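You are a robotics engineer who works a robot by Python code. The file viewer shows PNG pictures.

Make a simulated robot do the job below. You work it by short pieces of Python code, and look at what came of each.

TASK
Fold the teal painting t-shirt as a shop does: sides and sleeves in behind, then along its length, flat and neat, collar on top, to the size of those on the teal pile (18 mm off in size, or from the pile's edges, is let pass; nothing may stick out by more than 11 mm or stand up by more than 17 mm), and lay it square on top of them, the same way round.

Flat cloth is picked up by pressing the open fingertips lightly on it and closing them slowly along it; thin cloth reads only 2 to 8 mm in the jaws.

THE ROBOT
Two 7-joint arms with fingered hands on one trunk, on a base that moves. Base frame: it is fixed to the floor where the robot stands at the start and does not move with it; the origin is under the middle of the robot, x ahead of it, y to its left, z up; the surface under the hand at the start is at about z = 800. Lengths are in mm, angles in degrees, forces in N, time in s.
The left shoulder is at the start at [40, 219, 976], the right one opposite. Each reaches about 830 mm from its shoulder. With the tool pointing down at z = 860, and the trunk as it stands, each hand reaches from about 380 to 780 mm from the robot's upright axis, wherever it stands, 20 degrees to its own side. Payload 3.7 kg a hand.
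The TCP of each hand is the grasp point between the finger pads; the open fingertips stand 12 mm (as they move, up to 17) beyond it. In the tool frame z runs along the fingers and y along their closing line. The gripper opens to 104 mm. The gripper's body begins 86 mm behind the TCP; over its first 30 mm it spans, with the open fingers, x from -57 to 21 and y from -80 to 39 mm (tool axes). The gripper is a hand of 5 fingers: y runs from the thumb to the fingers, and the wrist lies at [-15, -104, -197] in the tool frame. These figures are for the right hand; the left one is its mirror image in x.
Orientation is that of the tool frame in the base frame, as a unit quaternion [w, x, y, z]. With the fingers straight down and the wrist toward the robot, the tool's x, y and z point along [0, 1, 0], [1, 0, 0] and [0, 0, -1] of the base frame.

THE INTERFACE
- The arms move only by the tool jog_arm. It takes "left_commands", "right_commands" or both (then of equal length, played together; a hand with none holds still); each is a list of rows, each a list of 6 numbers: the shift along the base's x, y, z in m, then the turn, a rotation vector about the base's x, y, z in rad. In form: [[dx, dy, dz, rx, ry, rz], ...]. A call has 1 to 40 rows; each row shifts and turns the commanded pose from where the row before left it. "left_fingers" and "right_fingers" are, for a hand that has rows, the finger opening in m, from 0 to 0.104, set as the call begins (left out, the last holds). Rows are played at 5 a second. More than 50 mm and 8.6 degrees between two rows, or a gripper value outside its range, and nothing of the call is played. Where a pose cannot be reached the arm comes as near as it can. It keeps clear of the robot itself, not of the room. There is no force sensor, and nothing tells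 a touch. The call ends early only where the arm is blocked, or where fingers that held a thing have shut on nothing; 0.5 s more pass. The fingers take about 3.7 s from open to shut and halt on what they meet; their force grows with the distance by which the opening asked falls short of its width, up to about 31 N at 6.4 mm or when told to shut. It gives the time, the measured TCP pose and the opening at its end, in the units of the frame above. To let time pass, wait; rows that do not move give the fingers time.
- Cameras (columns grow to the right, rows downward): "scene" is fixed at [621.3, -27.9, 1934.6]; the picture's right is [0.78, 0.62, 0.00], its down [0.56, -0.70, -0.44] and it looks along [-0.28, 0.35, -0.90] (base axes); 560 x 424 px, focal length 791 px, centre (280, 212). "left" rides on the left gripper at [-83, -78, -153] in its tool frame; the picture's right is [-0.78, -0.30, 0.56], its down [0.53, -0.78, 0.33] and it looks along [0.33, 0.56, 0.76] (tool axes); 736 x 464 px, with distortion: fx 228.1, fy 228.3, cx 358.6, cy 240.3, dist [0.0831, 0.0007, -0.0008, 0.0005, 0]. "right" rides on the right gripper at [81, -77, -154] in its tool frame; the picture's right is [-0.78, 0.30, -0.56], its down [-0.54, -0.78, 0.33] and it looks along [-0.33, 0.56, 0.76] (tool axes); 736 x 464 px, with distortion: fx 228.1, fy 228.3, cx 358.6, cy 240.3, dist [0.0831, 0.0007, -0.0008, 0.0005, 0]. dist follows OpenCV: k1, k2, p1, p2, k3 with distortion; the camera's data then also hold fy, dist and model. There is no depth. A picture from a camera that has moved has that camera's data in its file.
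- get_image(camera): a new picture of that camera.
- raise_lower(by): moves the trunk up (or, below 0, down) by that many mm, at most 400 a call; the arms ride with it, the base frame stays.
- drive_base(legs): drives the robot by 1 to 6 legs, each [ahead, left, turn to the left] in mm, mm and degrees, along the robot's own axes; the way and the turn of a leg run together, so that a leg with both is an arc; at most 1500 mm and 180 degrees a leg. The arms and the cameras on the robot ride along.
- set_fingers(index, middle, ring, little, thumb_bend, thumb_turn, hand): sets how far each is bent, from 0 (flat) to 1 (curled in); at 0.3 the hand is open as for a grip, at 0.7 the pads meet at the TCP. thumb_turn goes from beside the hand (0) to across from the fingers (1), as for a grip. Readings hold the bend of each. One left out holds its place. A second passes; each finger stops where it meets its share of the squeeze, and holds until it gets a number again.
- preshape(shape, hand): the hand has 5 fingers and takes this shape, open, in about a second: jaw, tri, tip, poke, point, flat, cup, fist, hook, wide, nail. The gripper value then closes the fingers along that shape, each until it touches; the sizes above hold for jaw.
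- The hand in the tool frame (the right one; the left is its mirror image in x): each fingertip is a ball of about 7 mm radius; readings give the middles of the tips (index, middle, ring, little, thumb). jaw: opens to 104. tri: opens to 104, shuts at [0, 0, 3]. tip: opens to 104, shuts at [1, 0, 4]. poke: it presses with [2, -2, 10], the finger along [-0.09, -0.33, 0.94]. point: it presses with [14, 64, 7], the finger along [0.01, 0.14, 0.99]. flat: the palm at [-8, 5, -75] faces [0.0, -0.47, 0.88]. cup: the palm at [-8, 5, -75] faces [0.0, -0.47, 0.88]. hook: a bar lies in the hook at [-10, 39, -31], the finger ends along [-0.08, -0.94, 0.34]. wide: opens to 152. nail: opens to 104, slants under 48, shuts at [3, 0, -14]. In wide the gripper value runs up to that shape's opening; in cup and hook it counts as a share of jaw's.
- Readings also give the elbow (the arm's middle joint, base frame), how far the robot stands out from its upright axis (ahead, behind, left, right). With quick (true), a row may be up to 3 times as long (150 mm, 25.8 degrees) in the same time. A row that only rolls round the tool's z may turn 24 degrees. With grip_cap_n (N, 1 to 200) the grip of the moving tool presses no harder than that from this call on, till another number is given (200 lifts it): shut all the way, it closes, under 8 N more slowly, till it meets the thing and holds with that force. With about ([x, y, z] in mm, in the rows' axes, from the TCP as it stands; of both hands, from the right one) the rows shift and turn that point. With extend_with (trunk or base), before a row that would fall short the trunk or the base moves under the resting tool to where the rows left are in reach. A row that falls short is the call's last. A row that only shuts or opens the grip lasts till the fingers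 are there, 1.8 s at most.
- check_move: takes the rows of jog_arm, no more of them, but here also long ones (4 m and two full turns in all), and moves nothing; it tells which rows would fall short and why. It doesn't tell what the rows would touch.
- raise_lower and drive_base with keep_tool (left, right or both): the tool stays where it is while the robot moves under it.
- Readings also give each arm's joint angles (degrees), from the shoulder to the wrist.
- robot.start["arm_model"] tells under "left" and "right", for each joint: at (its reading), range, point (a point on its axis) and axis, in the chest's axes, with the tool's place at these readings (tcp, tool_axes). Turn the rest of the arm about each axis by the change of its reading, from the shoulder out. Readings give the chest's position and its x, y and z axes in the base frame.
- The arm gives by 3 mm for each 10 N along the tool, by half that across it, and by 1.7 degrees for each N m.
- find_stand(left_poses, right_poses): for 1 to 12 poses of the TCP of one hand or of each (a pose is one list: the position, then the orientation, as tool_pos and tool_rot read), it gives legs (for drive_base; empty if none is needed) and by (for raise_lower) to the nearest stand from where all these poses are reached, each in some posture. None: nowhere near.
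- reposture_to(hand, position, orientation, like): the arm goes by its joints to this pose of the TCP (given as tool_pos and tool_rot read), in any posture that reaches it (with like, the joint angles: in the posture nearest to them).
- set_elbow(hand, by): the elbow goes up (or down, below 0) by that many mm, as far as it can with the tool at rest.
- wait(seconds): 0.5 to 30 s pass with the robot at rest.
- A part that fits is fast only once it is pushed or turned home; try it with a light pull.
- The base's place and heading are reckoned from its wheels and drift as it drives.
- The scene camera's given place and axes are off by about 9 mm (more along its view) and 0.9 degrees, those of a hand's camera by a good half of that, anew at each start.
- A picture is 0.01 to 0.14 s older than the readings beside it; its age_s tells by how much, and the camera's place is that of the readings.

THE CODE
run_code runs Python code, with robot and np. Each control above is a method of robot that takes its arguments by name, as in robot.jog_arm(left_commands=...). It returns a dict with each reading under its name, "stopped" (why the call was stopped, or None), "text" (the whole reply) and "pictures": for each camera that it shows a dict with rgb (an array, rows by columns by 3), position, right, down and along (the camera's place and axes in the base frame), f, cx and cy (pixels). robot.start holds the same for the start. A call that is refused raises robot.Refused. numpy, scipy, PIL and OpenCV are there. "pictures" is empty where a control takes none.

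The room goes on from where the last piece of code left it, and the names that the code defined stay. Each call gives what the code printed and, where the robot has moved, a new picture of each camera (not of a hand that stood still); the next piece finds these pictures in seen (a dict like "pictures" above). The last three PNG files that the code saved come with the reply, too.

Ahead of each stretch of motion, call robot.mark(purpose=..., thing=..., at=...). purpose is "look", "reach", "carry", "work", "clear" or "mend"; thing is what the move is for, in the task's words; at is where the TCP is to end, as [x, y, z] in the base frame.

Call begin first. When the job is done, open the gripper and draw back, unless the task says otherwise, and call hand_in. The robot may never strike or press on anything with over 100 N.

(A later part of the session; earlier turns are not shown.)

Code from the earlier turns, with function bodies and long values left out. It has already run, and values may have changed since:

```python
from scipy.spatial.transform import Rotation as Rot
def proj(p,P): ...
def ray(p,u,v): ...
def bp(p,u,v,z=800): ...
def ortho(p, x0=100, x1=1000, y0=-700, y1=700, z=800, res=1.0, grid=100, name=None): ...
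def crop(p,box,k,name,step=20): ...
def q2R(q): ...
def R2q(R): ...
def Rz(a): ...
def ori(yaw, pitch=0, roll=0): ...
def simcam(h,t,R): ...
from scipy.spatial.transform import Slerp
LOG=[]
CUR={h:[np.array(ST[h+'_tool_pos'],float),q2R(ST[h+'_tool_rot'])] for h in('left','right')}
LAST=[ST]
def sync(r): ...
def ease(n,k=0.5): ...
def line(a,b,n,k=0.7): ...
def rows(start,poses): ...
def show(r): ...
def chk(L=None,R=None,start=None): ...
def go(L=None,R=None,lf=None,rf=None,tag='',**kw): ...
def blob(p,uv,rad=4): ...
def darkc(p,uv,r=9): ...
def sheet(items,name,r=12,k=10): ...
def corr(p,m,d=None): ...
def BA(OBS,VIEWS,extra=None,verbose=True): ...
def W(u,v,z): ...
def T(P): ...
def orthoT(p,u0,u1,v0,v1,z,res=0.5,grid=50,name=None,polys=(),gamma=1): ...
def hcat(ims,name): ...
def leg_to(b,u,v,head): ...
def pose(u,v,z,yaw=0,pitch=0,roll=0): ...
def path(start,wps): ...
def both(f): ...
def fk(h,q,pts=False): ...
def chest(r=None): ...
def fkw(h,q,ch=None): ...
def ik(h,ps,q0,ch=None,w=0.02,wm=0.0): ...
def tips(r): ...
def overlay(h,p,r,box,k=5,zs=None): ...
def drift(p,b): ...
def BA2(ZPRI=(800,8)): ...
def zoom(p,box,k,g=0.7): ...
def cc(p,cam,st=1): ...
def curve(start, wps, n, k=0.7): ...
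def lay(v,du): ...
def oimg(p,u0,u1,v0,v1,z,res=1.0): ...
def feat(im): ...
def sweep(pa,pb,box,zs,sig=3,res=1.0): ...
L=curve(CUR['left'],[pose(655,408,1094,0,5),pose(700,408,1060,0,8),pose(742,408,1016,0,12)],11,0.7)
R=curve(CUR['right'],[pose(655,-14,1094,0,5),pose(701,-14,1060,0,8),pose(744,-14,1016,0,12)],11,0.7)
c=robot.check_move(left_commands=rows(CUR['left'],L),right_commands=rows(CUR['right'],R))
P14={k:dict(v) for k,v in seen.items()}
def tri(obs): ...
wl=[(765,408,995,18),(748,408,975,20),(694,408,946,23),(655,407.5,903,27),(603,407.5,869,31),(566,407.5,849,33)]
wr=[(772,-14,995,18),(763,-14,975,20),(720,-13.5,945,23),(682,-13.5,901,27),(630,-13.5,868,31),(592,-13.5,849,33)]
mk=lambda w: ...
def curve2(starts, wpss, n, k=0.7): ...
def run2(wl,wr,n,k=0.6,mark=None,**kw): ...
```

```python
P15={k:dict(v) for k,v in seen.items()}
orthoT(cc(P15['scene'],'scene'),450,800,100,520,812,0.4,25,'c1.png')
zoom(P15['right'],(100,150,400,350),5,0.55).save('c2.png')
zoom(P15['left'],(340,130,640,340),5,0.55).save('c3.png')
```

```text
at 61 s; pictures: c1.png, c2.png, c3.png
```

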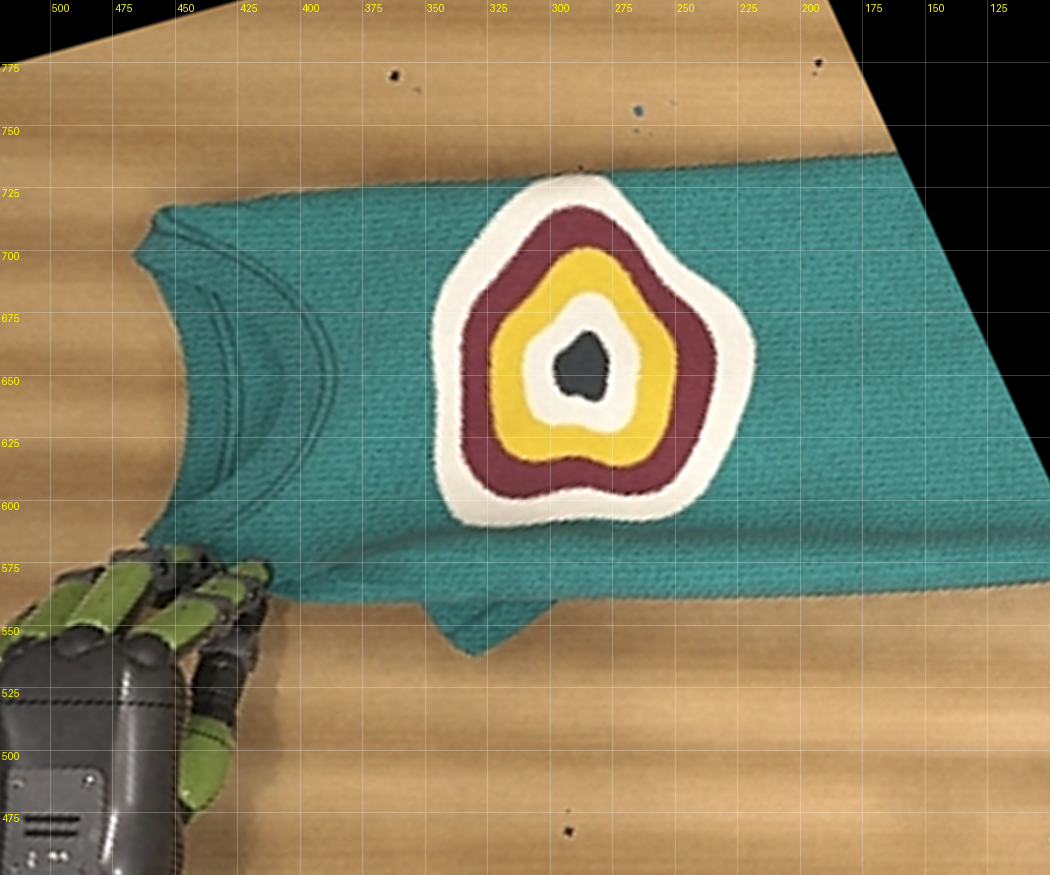

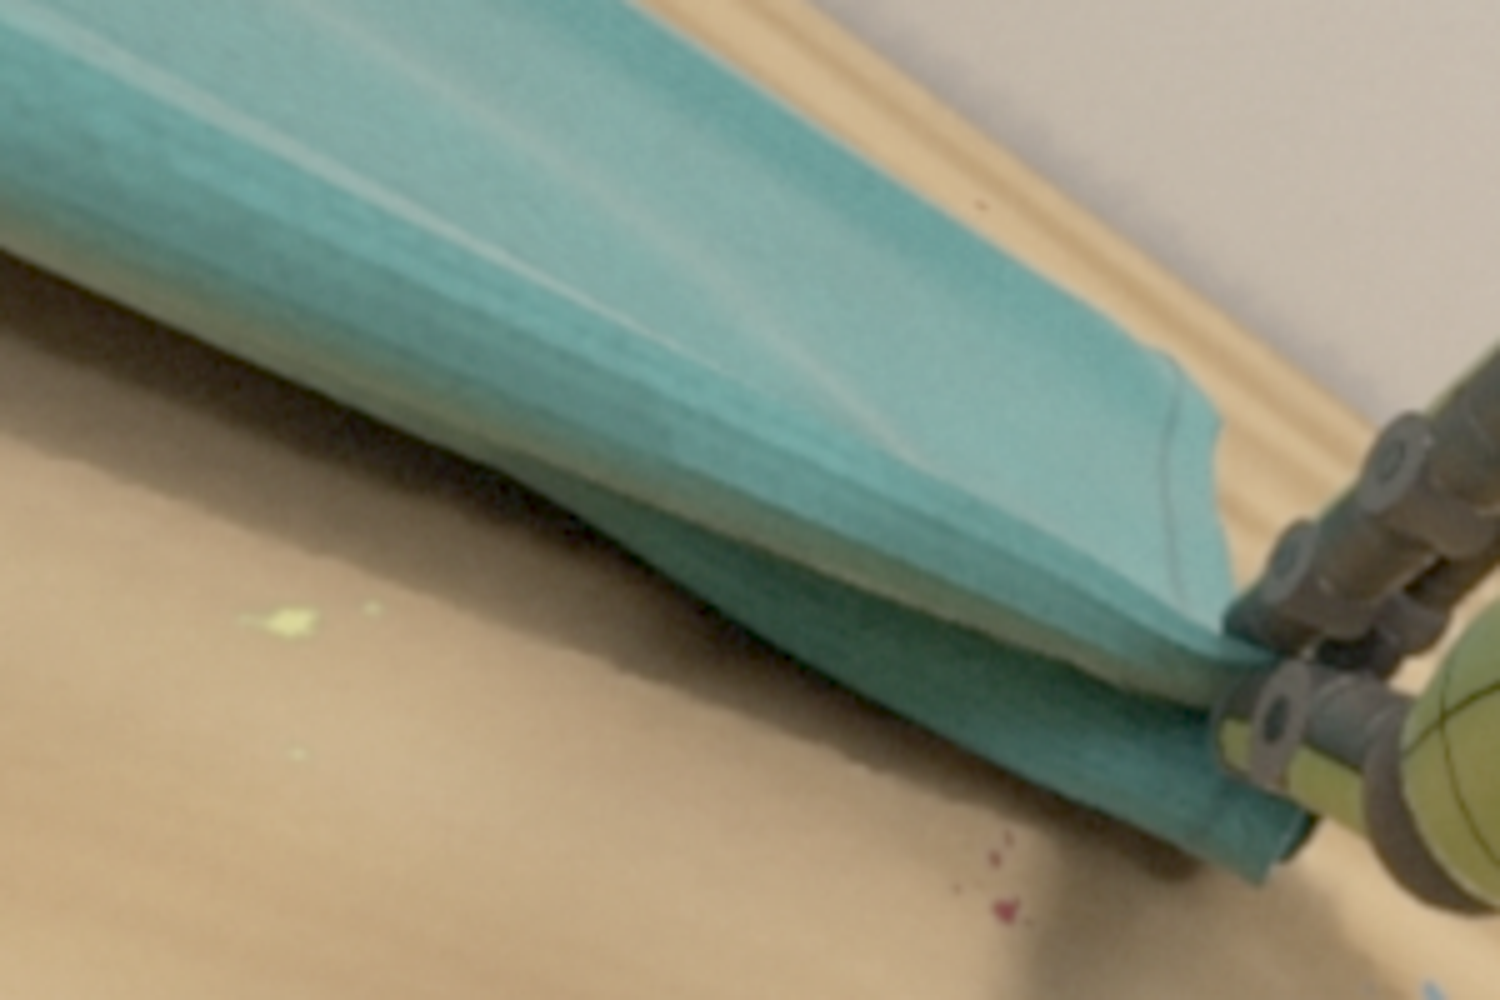

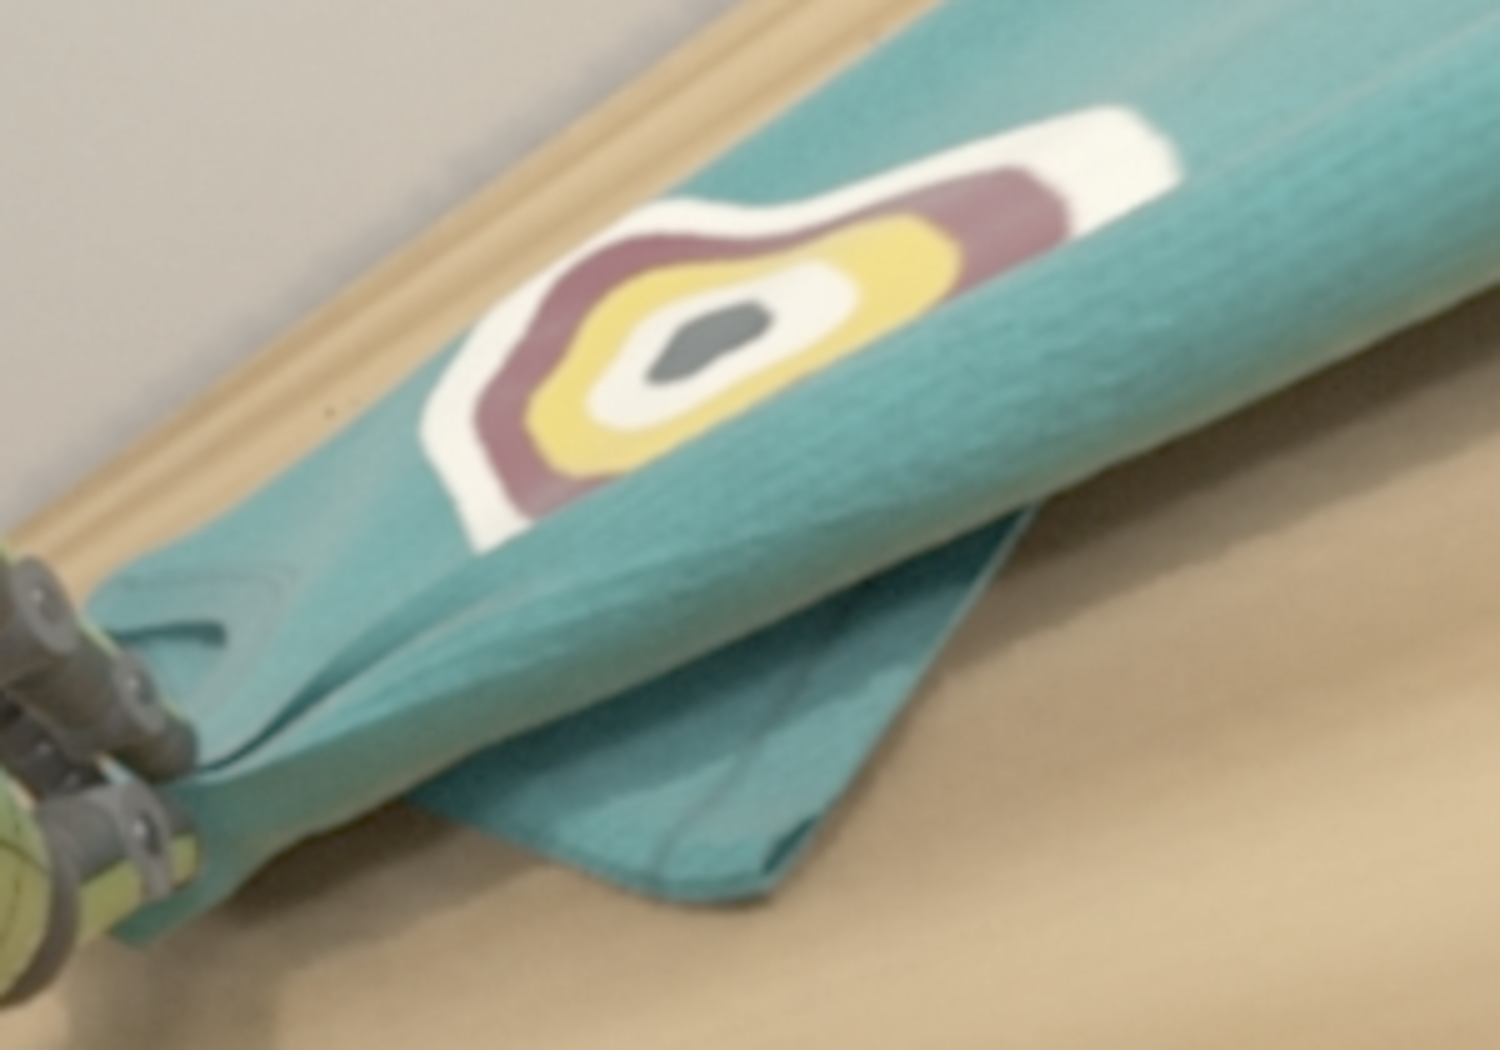

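```python
wl=[(598,408,910,28),(648,408,968,22),(728,408,1014,16)]
wr=[(626,-13.5,910,28),(678,-13.5,968,22),(758,-13,1014,16)]
r=run2(mk(wl),mk(wr),14,k=0.7,mark=("mend","teal painting t-shirt, reset the far fold to the right width"),tag='lift2d')
```

```text
t 69.0 stopped None base [-45.1, 196.9, 14.0] chest [-42.7, 200.0, 975.0]
  left [607.8, 571.6, 1014.9] [0.087, 0.609, 0.781, 0.112] w 0.0 j [109.7, 25.4, -87.0, 53.7, 71.1, -62.9, 32.0] elb [180.0, 604.0, 1076.0]
  right [738.1, 171.6, 1014.8] [0.087, 0.609, 0.781, 0.111] w 0.0 j [108.6, 19.5, -85.5, 37.9, 74.4, -60.0, 21.4] elb [348.0, -17.1, 1075.0]
   err left [ 0.1 -0.4  0.9]   err right [-0.5  0.8  0.8]
left tcp [ 728.   407.6 1014.9] bend [0.67, 0.7, 0.72, 0.72, 0.7, 1.0] 
   tool [[-6.7, 5.8, 5.1], [10.9, 4.0, 6.2], [28.1, 0.8, -0.7], [42.5, 2.3, -12.0], [-1.7, -7.7, 4.3]] 
   lowest z [1004.6 1003.1 1008.8 1020.1 1001.6]
right tcp [ 757.7  -12.1 1014.8] bend [0.69, 0.71, 0.72, 0.72, 0.69, 1.0] 
   tool [[5.8, 2.9, 4.2], [-10.2, 0.9, 4.3], [-27.2, -0.2, 0.3], [-42.8, 1.3, -12.9], [1.5, -9.4, 2.9]] 
   lowest z [1004.6 1003.9 1007.5 1020.6 1002.4]
at 69 s; pictures: scene, right, left
```

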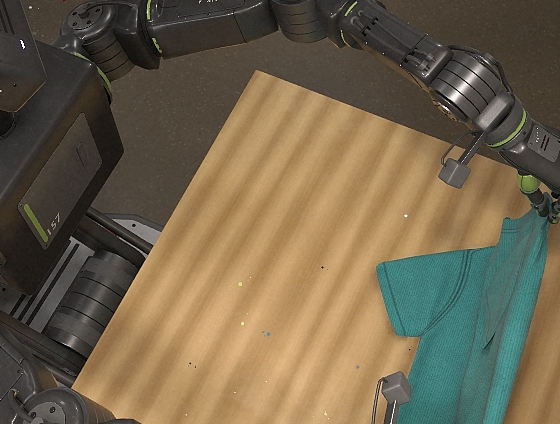

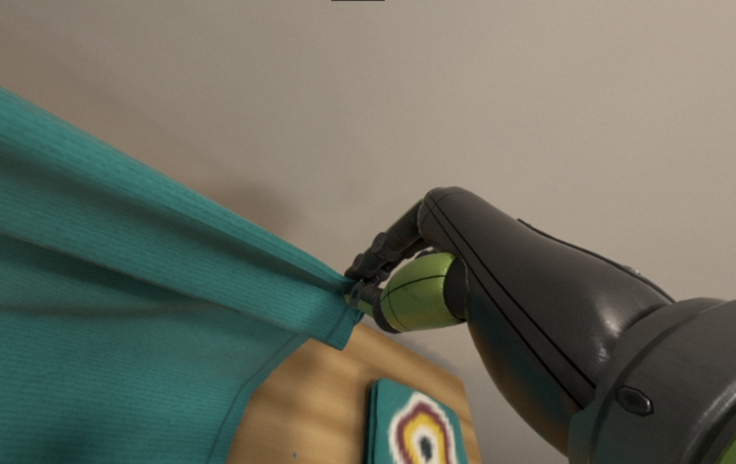

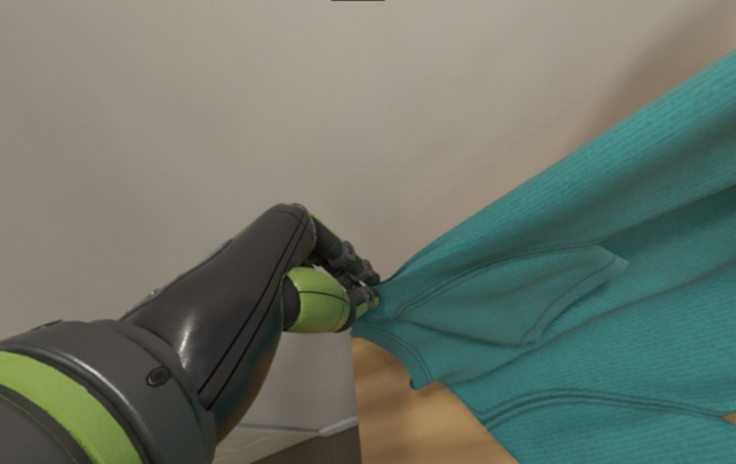

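```python
P16={k:dict(v) for k,v in seen.items()}
orthoT(cc(P16['scene'],'scene'),450,800,100,520,805,0.4,25,'c1.png')
hcat([orthoT(cc(P16['left'],'left'),520,800,130,500,805,0.5,25),orthoT(cc(P16['right'],'right'),520,800,-80,270,805,0.5,25)],'c2.png')
hcat([zoom(P16['left'],(310,240,450,380),5,0.6),zoom(P16['right'],(270,240,410,380),5,0.6)],'c3.png')
```

```text
at 69 s; pictures: c1.png, c2.png, c3.png
```

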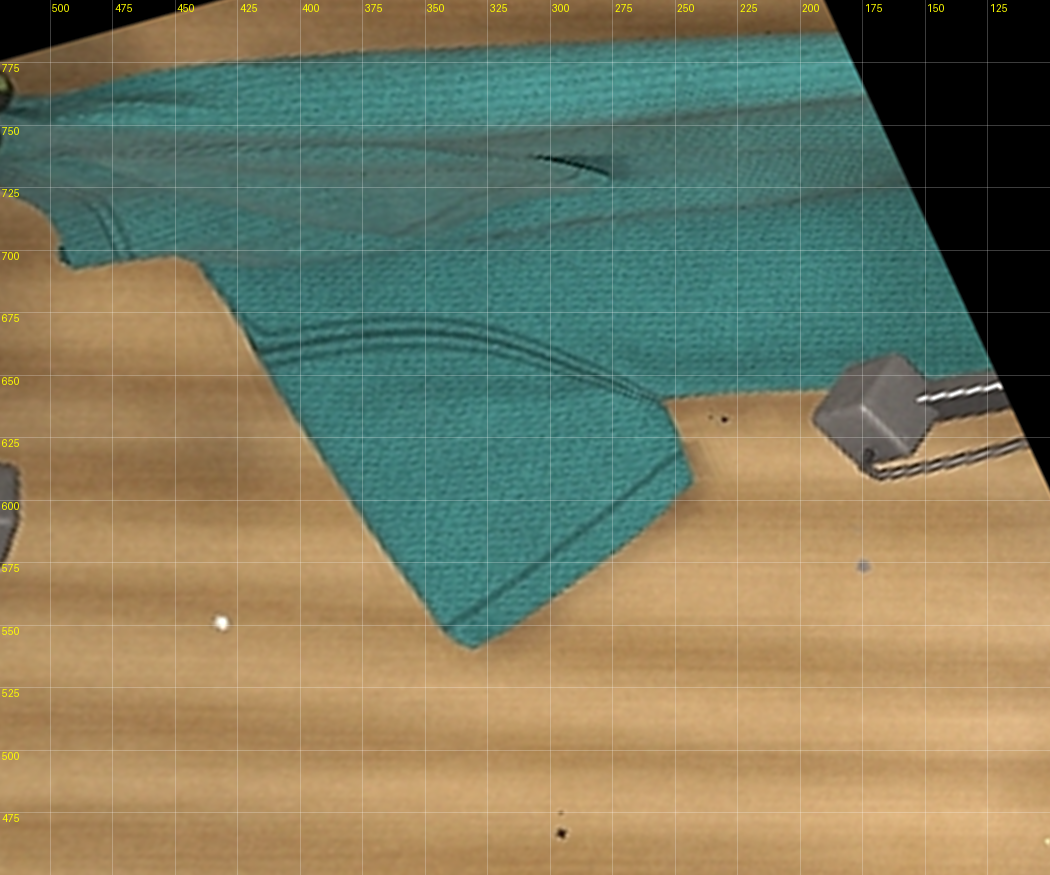

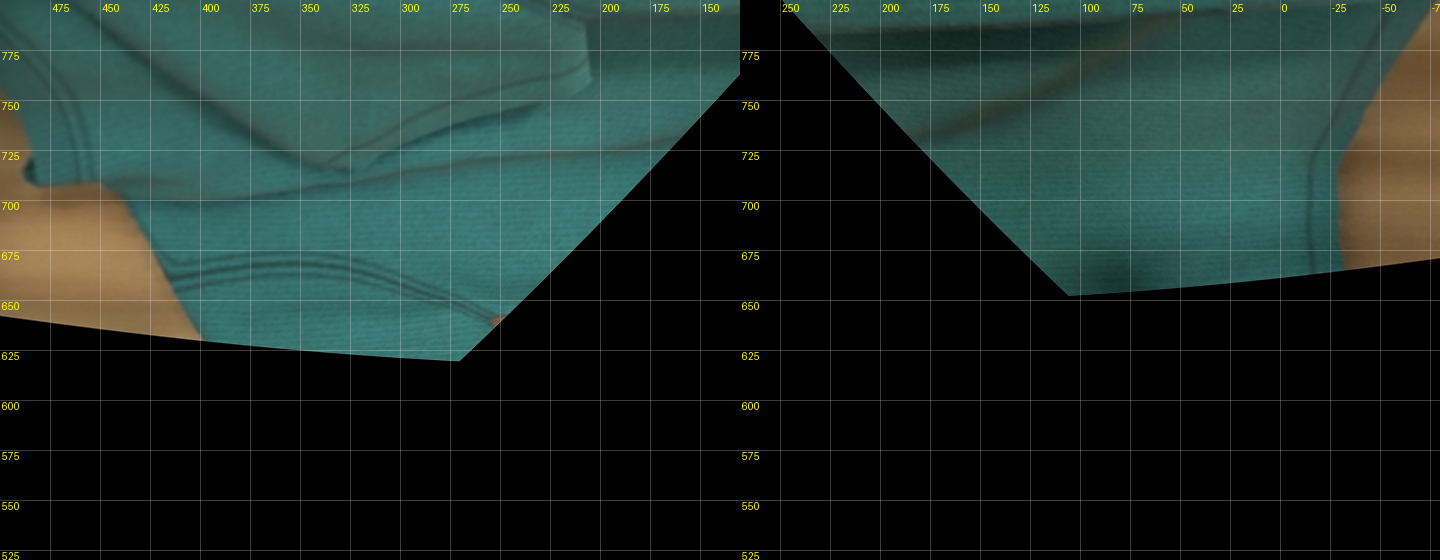

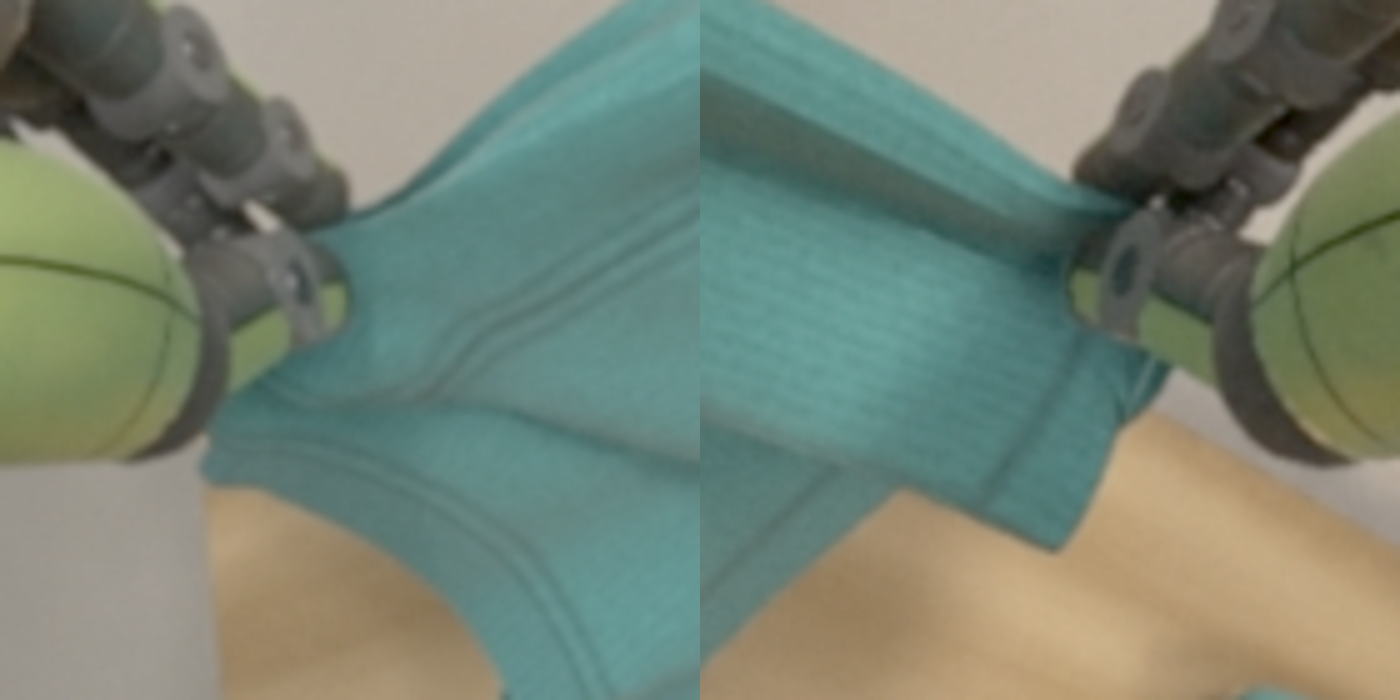

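```python
wl=[(694,408,1002,18),(655,407.5,963,22),(622,407.5,927,26)]
wr=[(728,-13,1002,18),(689,-13,963,22),(656,-13,927,26)]
r=run2(mk(wl),mk(wr),10,k=0.6,mark=("work","teal painting t-shirt, fold the near side and sleeve in behind"),tag='lay2c')
```

```text
t 72.3 stopped None base [-45.1, 196.9, 14.0] chest [-43.8, 199.9, 974.2]
  left [505.0, 545.2, 927.8] [0.139, 0.6, 0.768, 0.176] w 0.0 j [103.5, 49.3, -91.6, 104.6, 45.2, -62.9, 67.0] elb [94.1, 695.1, 1025.9]
  right [639.0, 146.9, 927.5] [0.136, 0.6, 0.768, 0.176] w 0.0 j [103.1, 47.4, -92.4, 96.1, 47.2, -57.9, 62.4] elb [317.1, -162.9, 1026.0]
   err left [ 0.1 -0.7  0.8]   err right [-0.7  0.8  0.5]
left tcp [621.9 406.8 927.8] bend [0.67, 0.7, 0.72, 0.72, 0.7, 1.0] 
   tool [[-6.7, 5.8, 5.1], [10.9, 4.0, 6.2], [28.1, 0.8, -0.7], [42.5, 2.3, -12.0], [-1.7, -7.7, 4.3]] 
   lowest z [918.8 916.9 921.7 932.5 913.6]
right tcp [655.6 -12.1 927.5] bend [0.69, 0.71, 0.72, 0.72, 0.69, 1.0] 
   tool [[5.8, 2.9, 4.2], [-10.2, 0.9, 4.3], [-27.2, -0.2, 0.3], [-42.8, 1.3, -12.9], [1.5, -9.4, 2.9]] 
   lowest z [918.  917.  920.1 932.6 913.8]
at 72 s; pictures: scene, right, left
```

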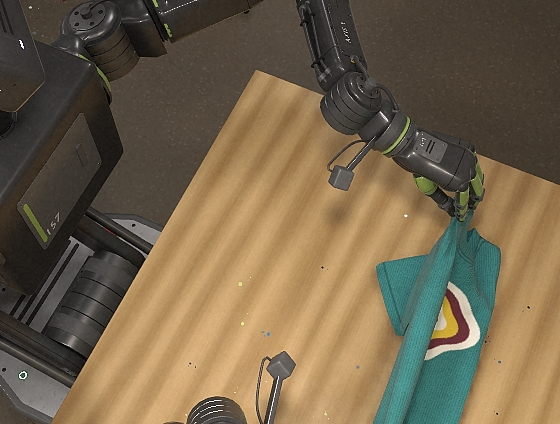

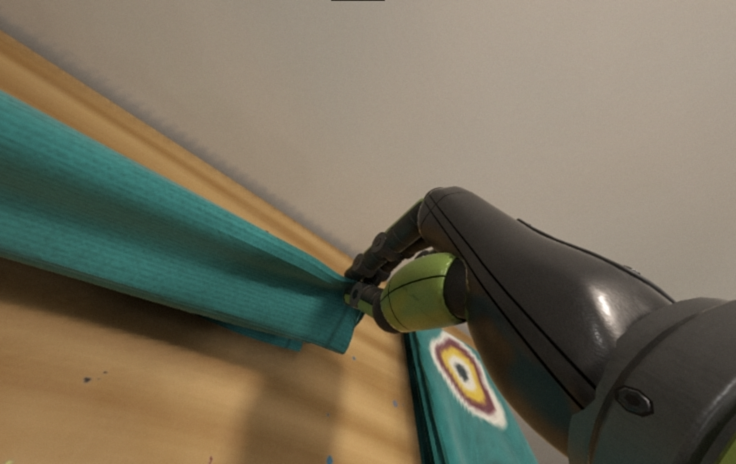

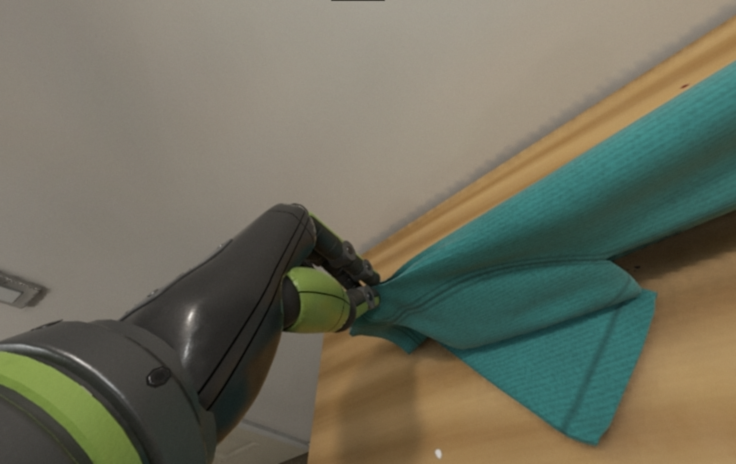

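```python
P17={k:dict(v) for k,v in seen.items()}
orthoT(cc(P17['scene'],'scene'),450,800,100,520,812,0.4,25,'c1.png')
hcat([zoom(P17['left'],(340,200,700,460),2.5,0.6),zoom(P17['right'],(100,200,400,400),2.5,0.6)],'c2.png')
print(T(bp(cc(P17['right'],'right'),300,351,806)))
```

```text
[659.79376832 -33.88364123 806.        ]
at 72 s; pictures: c1.png, c2.png
```

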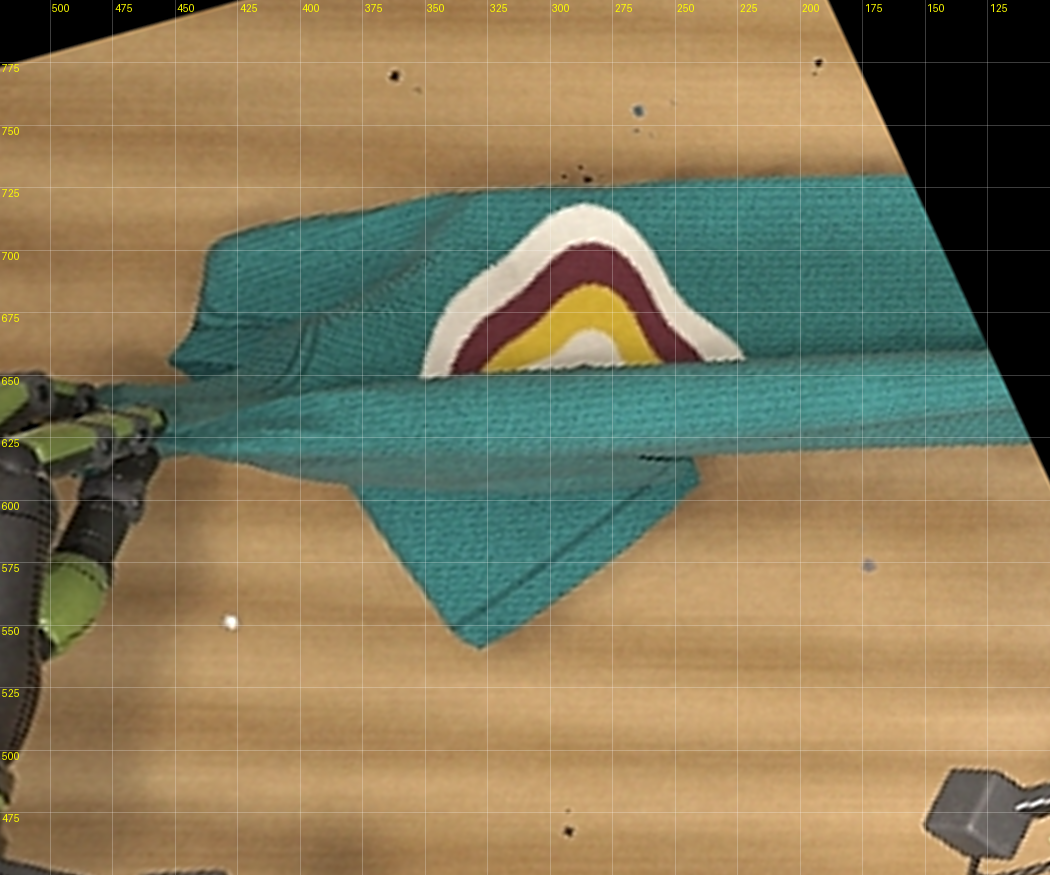

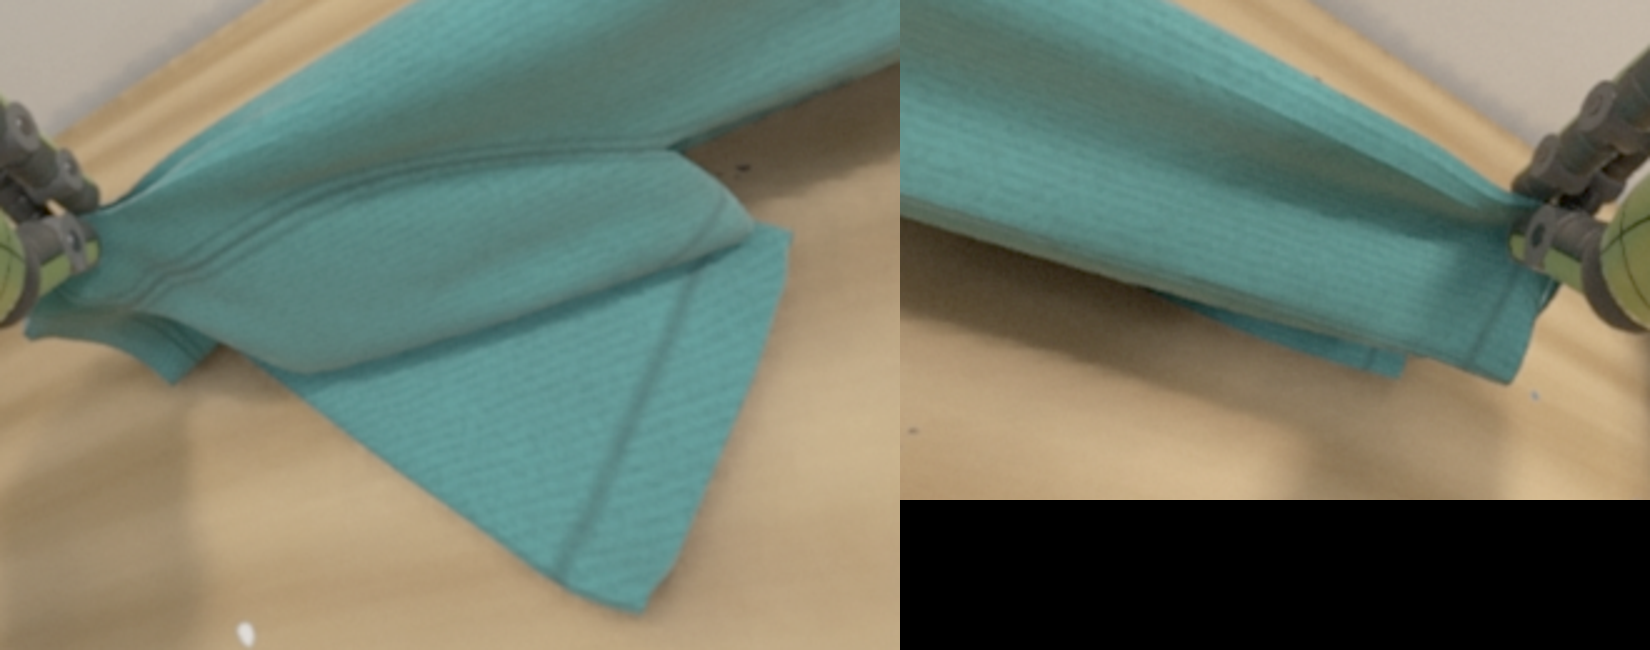

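```python
robot.mark(purpose="work",thing="teal painting t-shirt, draw the front taut to set the width",at=W(601,-12,927).round().tolist())
r=robot.drive_base(legs=[[-55,0,0]]); LOG.append(('drive2',r)); LAST[0]=r; sync(r); show(r); tips(r)
```

```text
t 74.0 stopped None base [-98.4, 184.6, 14.2] chest [-97.9, 186.0, 974.2]
  left [451.5, 532.4, 928.0] [0.139, 0.601, 0.767, 0.177] w 0.0 j [103.5, 49.2, -91.7, 104.4, 45.2, -62.9, 66.8] elb [40.1, 681.0, 1025.9]
  right [585.6, 133.5, 927.9] [0.139, 0.599, 0.768, 0.179] w 0.0 j [102.9, 47.5, -92.4, 96.2, 46.6, -57.6, 62.7] elb [263.0, -175.9, 1025.1]
left tcp [566.9 407.4 928. ] bend [0.67, 0.7, 0.72, 0.72, 0.7, 1.0] 
   tool [[-6.7, 5.8, 5.1], [10.9, 4.0, 6.2], [28.1, 0.8, -0.7], [42.5, 2.3, -12.0], [-1.7, -7.7, 4.3]] 
   lowest z [919.  917.2 922.  932.8 913.8]
right tcp [600.5 -12.1 927.9] bend [0.69, 0.71, 0.72, 0.72, 0.69, 1.0] 
   tool [[5.8, 2.9, 4.2], [-10.2, 0.9, 4.3], [-27.2, -0.2, 0.3], [-42.8, 1.3, -12.9], [1.5, -9.4, 2.9]] 
   lowest z [918.4 917.4 920.5 933.  914.1]
at 74 s; pictures: scene, right, left
```

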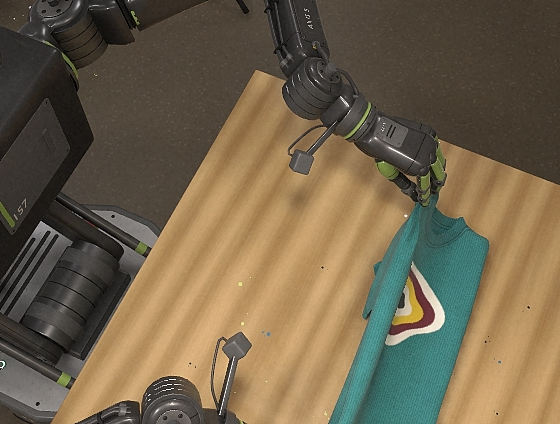

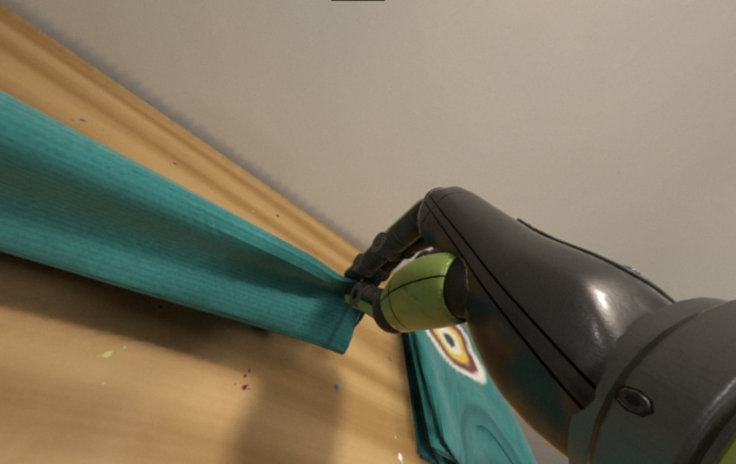

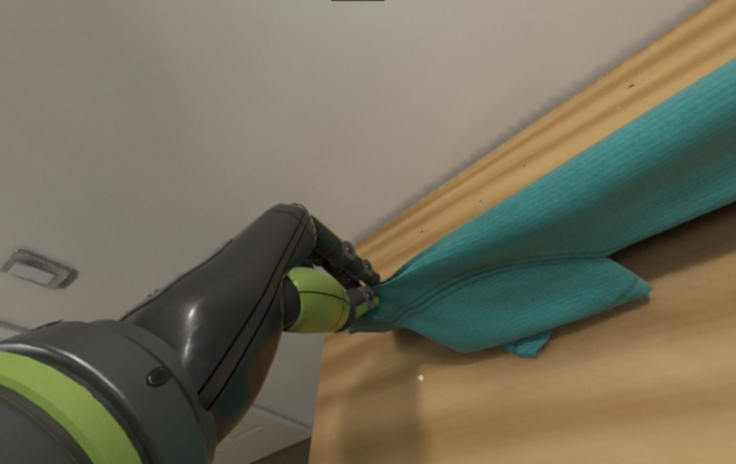

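```python
P18={k:dict(v) for k,v in seen.items()}
orthoT(cc(P18['scene'],'scene'),450,800,60,520,812,0.4,25,'c1.png')
hcat([zoom(P18['left'],(340,200,700,460),2.5,0.6),zoom(P18['right'],(100,200,400,400),2.5,0.6)],'c2.png')
```

```text
at 74 s; pictures: c1.png, c2.png
```

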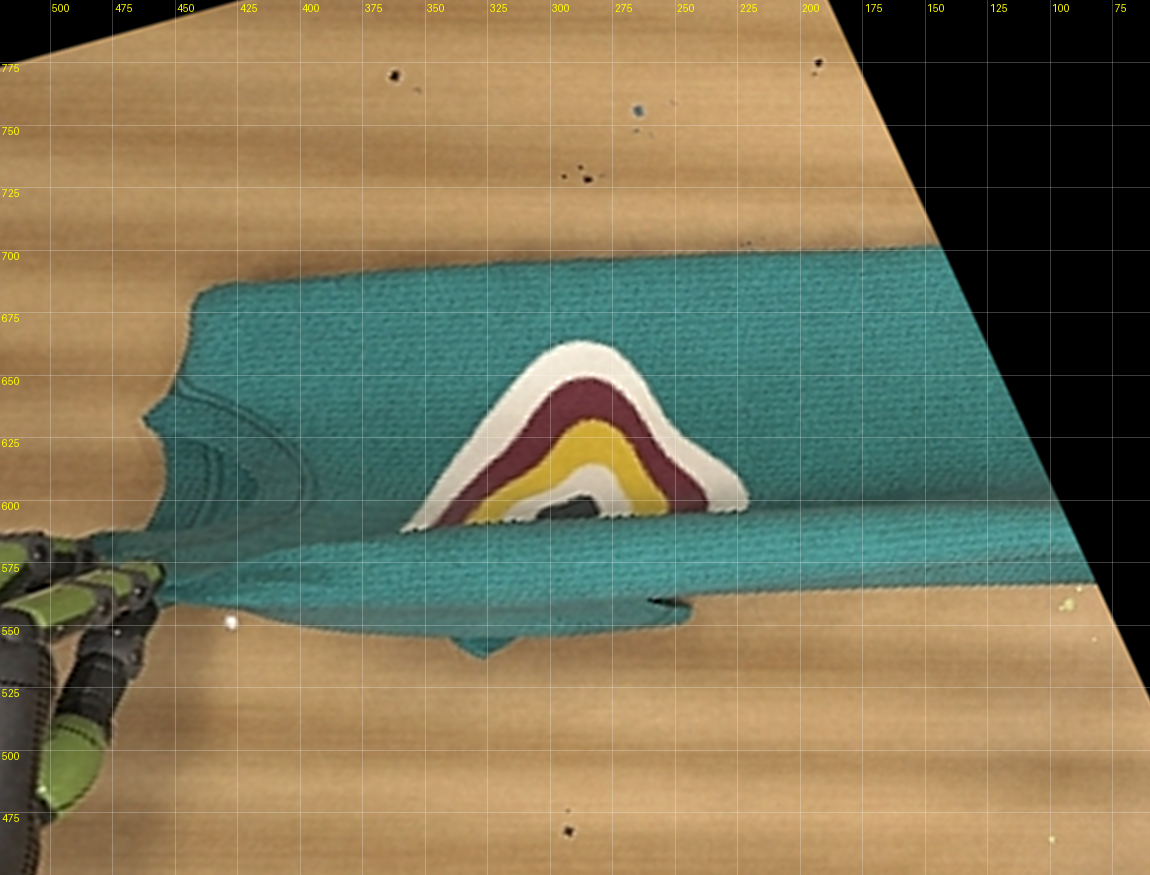

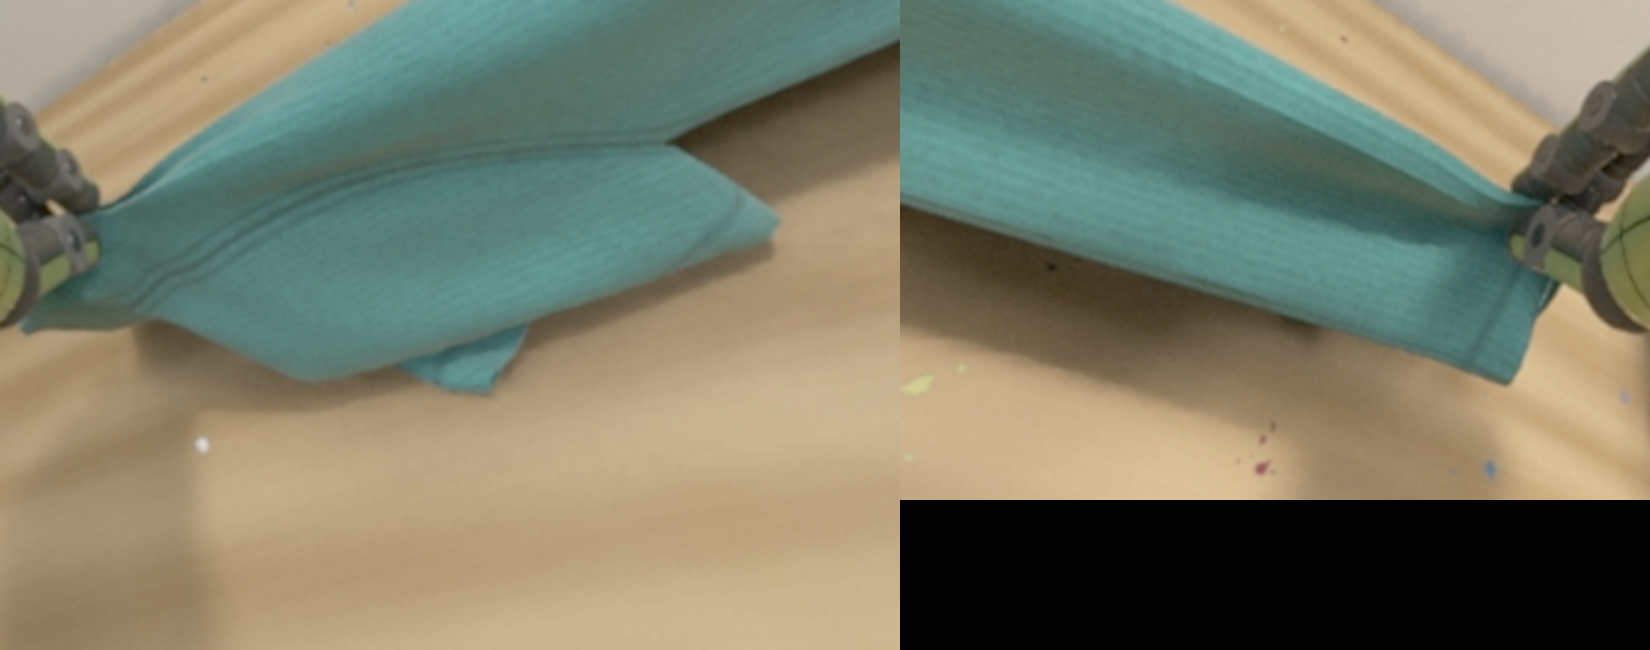

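```python
wl=[(620,407.5,918,32),(645,407.5,906,36),(628,407.5,889,39),(590,407.5,868,41),(552,407.5,850,42),(524,407.5,838,42)]
wr=[(655,-12.5,908,32),(682,-12.5,891,36),(666,-12.5,874,39),(628,-12.5,857,41),(589,-12.5,845,42),(559,-12.5,837,42)]
r=run2(mk(wl),mk(wr),20,k=0.6,mark=("work","teal painting t-shirt, fold the near side and sleeve in behind"),tag='lay2d')
```

```text
t 79.1 stopped None base [-98.4, 184.6, 14.2] chest [-98.3, 185.9, 973.2]
  left [409.1, 521.8, 838.3] [0.221, 0.575, 0.736, 0.282] w 0.0 j [82.5, 57.1, -93.0, 122.4, 1.1, -65.1, 91.2] elb [5.1, 700.9, 948.0]
  right [545.3, 122.9, 837.6] [0.219, 0.575, 0.736, 0.283] w 0.0 j [81.1, 56.2, -90.4, 114.5, 2.1, -58.4, 89.3] elb [239.0, -215.9, 944.0]
   err left [-0.8 -0.4  0.3]   err right [-0.1 -0.2  0.6]
left tcp [523.2 407.3 838.3] bend [0.67, 0.7, 0.72, 0.72, 0.7, 1.0] 
   tool [[-7.3, 6.4, 5.0], [10.9, 4.0, 6.2], [28.1, 0.8, -0.7], [42.5, 2.3, -12.0], [-1.7, -7.7, 4.3]] 
   lowest z [831.9 829.4 832.3 841.7 823. ]
right tcp [558.8 -12.7 837.6] bend [0.7, 0.71, 0.72, 0.72, 0.69, 1.0] 
   tool [[5.8, 2.9, 4.2], [-10.2, 0.9, 4.3], [-27.2, -0.2, 0.3], [-42.8, 1.3, -12.9], [1.5, -9.4, 2.9]] 
   lowest z [829.4 828.  830.2 840.9 822.2]
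at 80 s; pictures: scene, right, left
```

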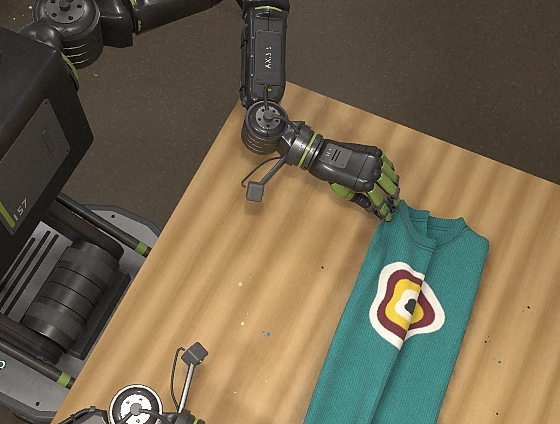

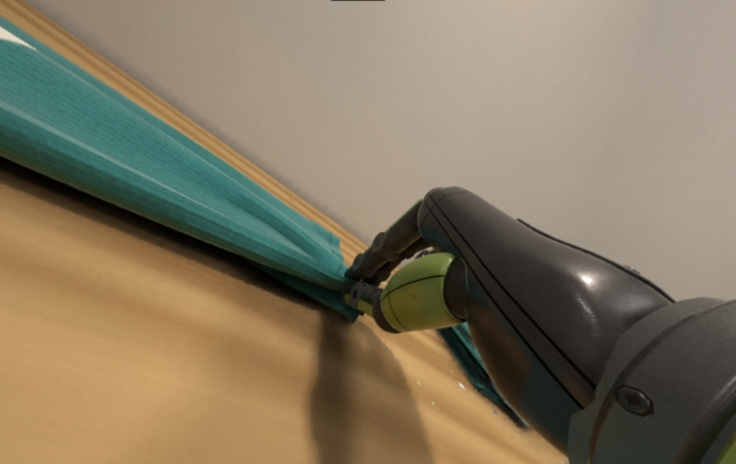

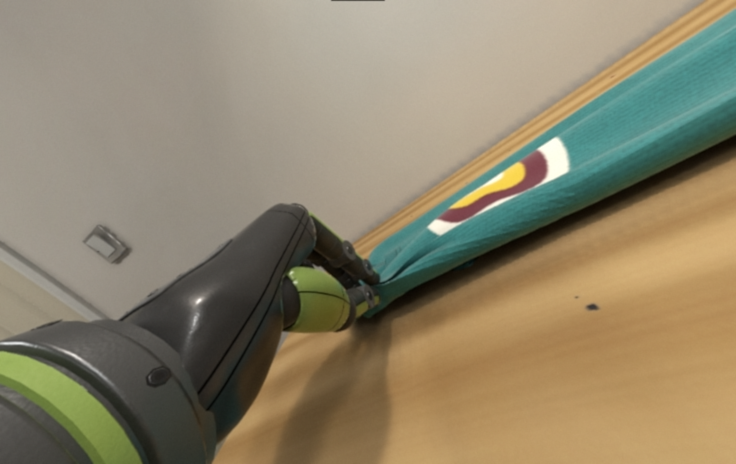

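```python
P19={k:dict(v) for k,v in seen.items()}
orthoT(cc(P19['scene'],'scene'),450,800,20,520,815,0.4,25,'c1.png')
zoom(P19['right'],(100,150,400,350),5,0.55).save('c2.png')
zoom(P19['left'],(340,130,640,340),5,0.55).save('c3.png')
```

```text
at 80 s; pictures: c1.png, c2.png, c3.png
```

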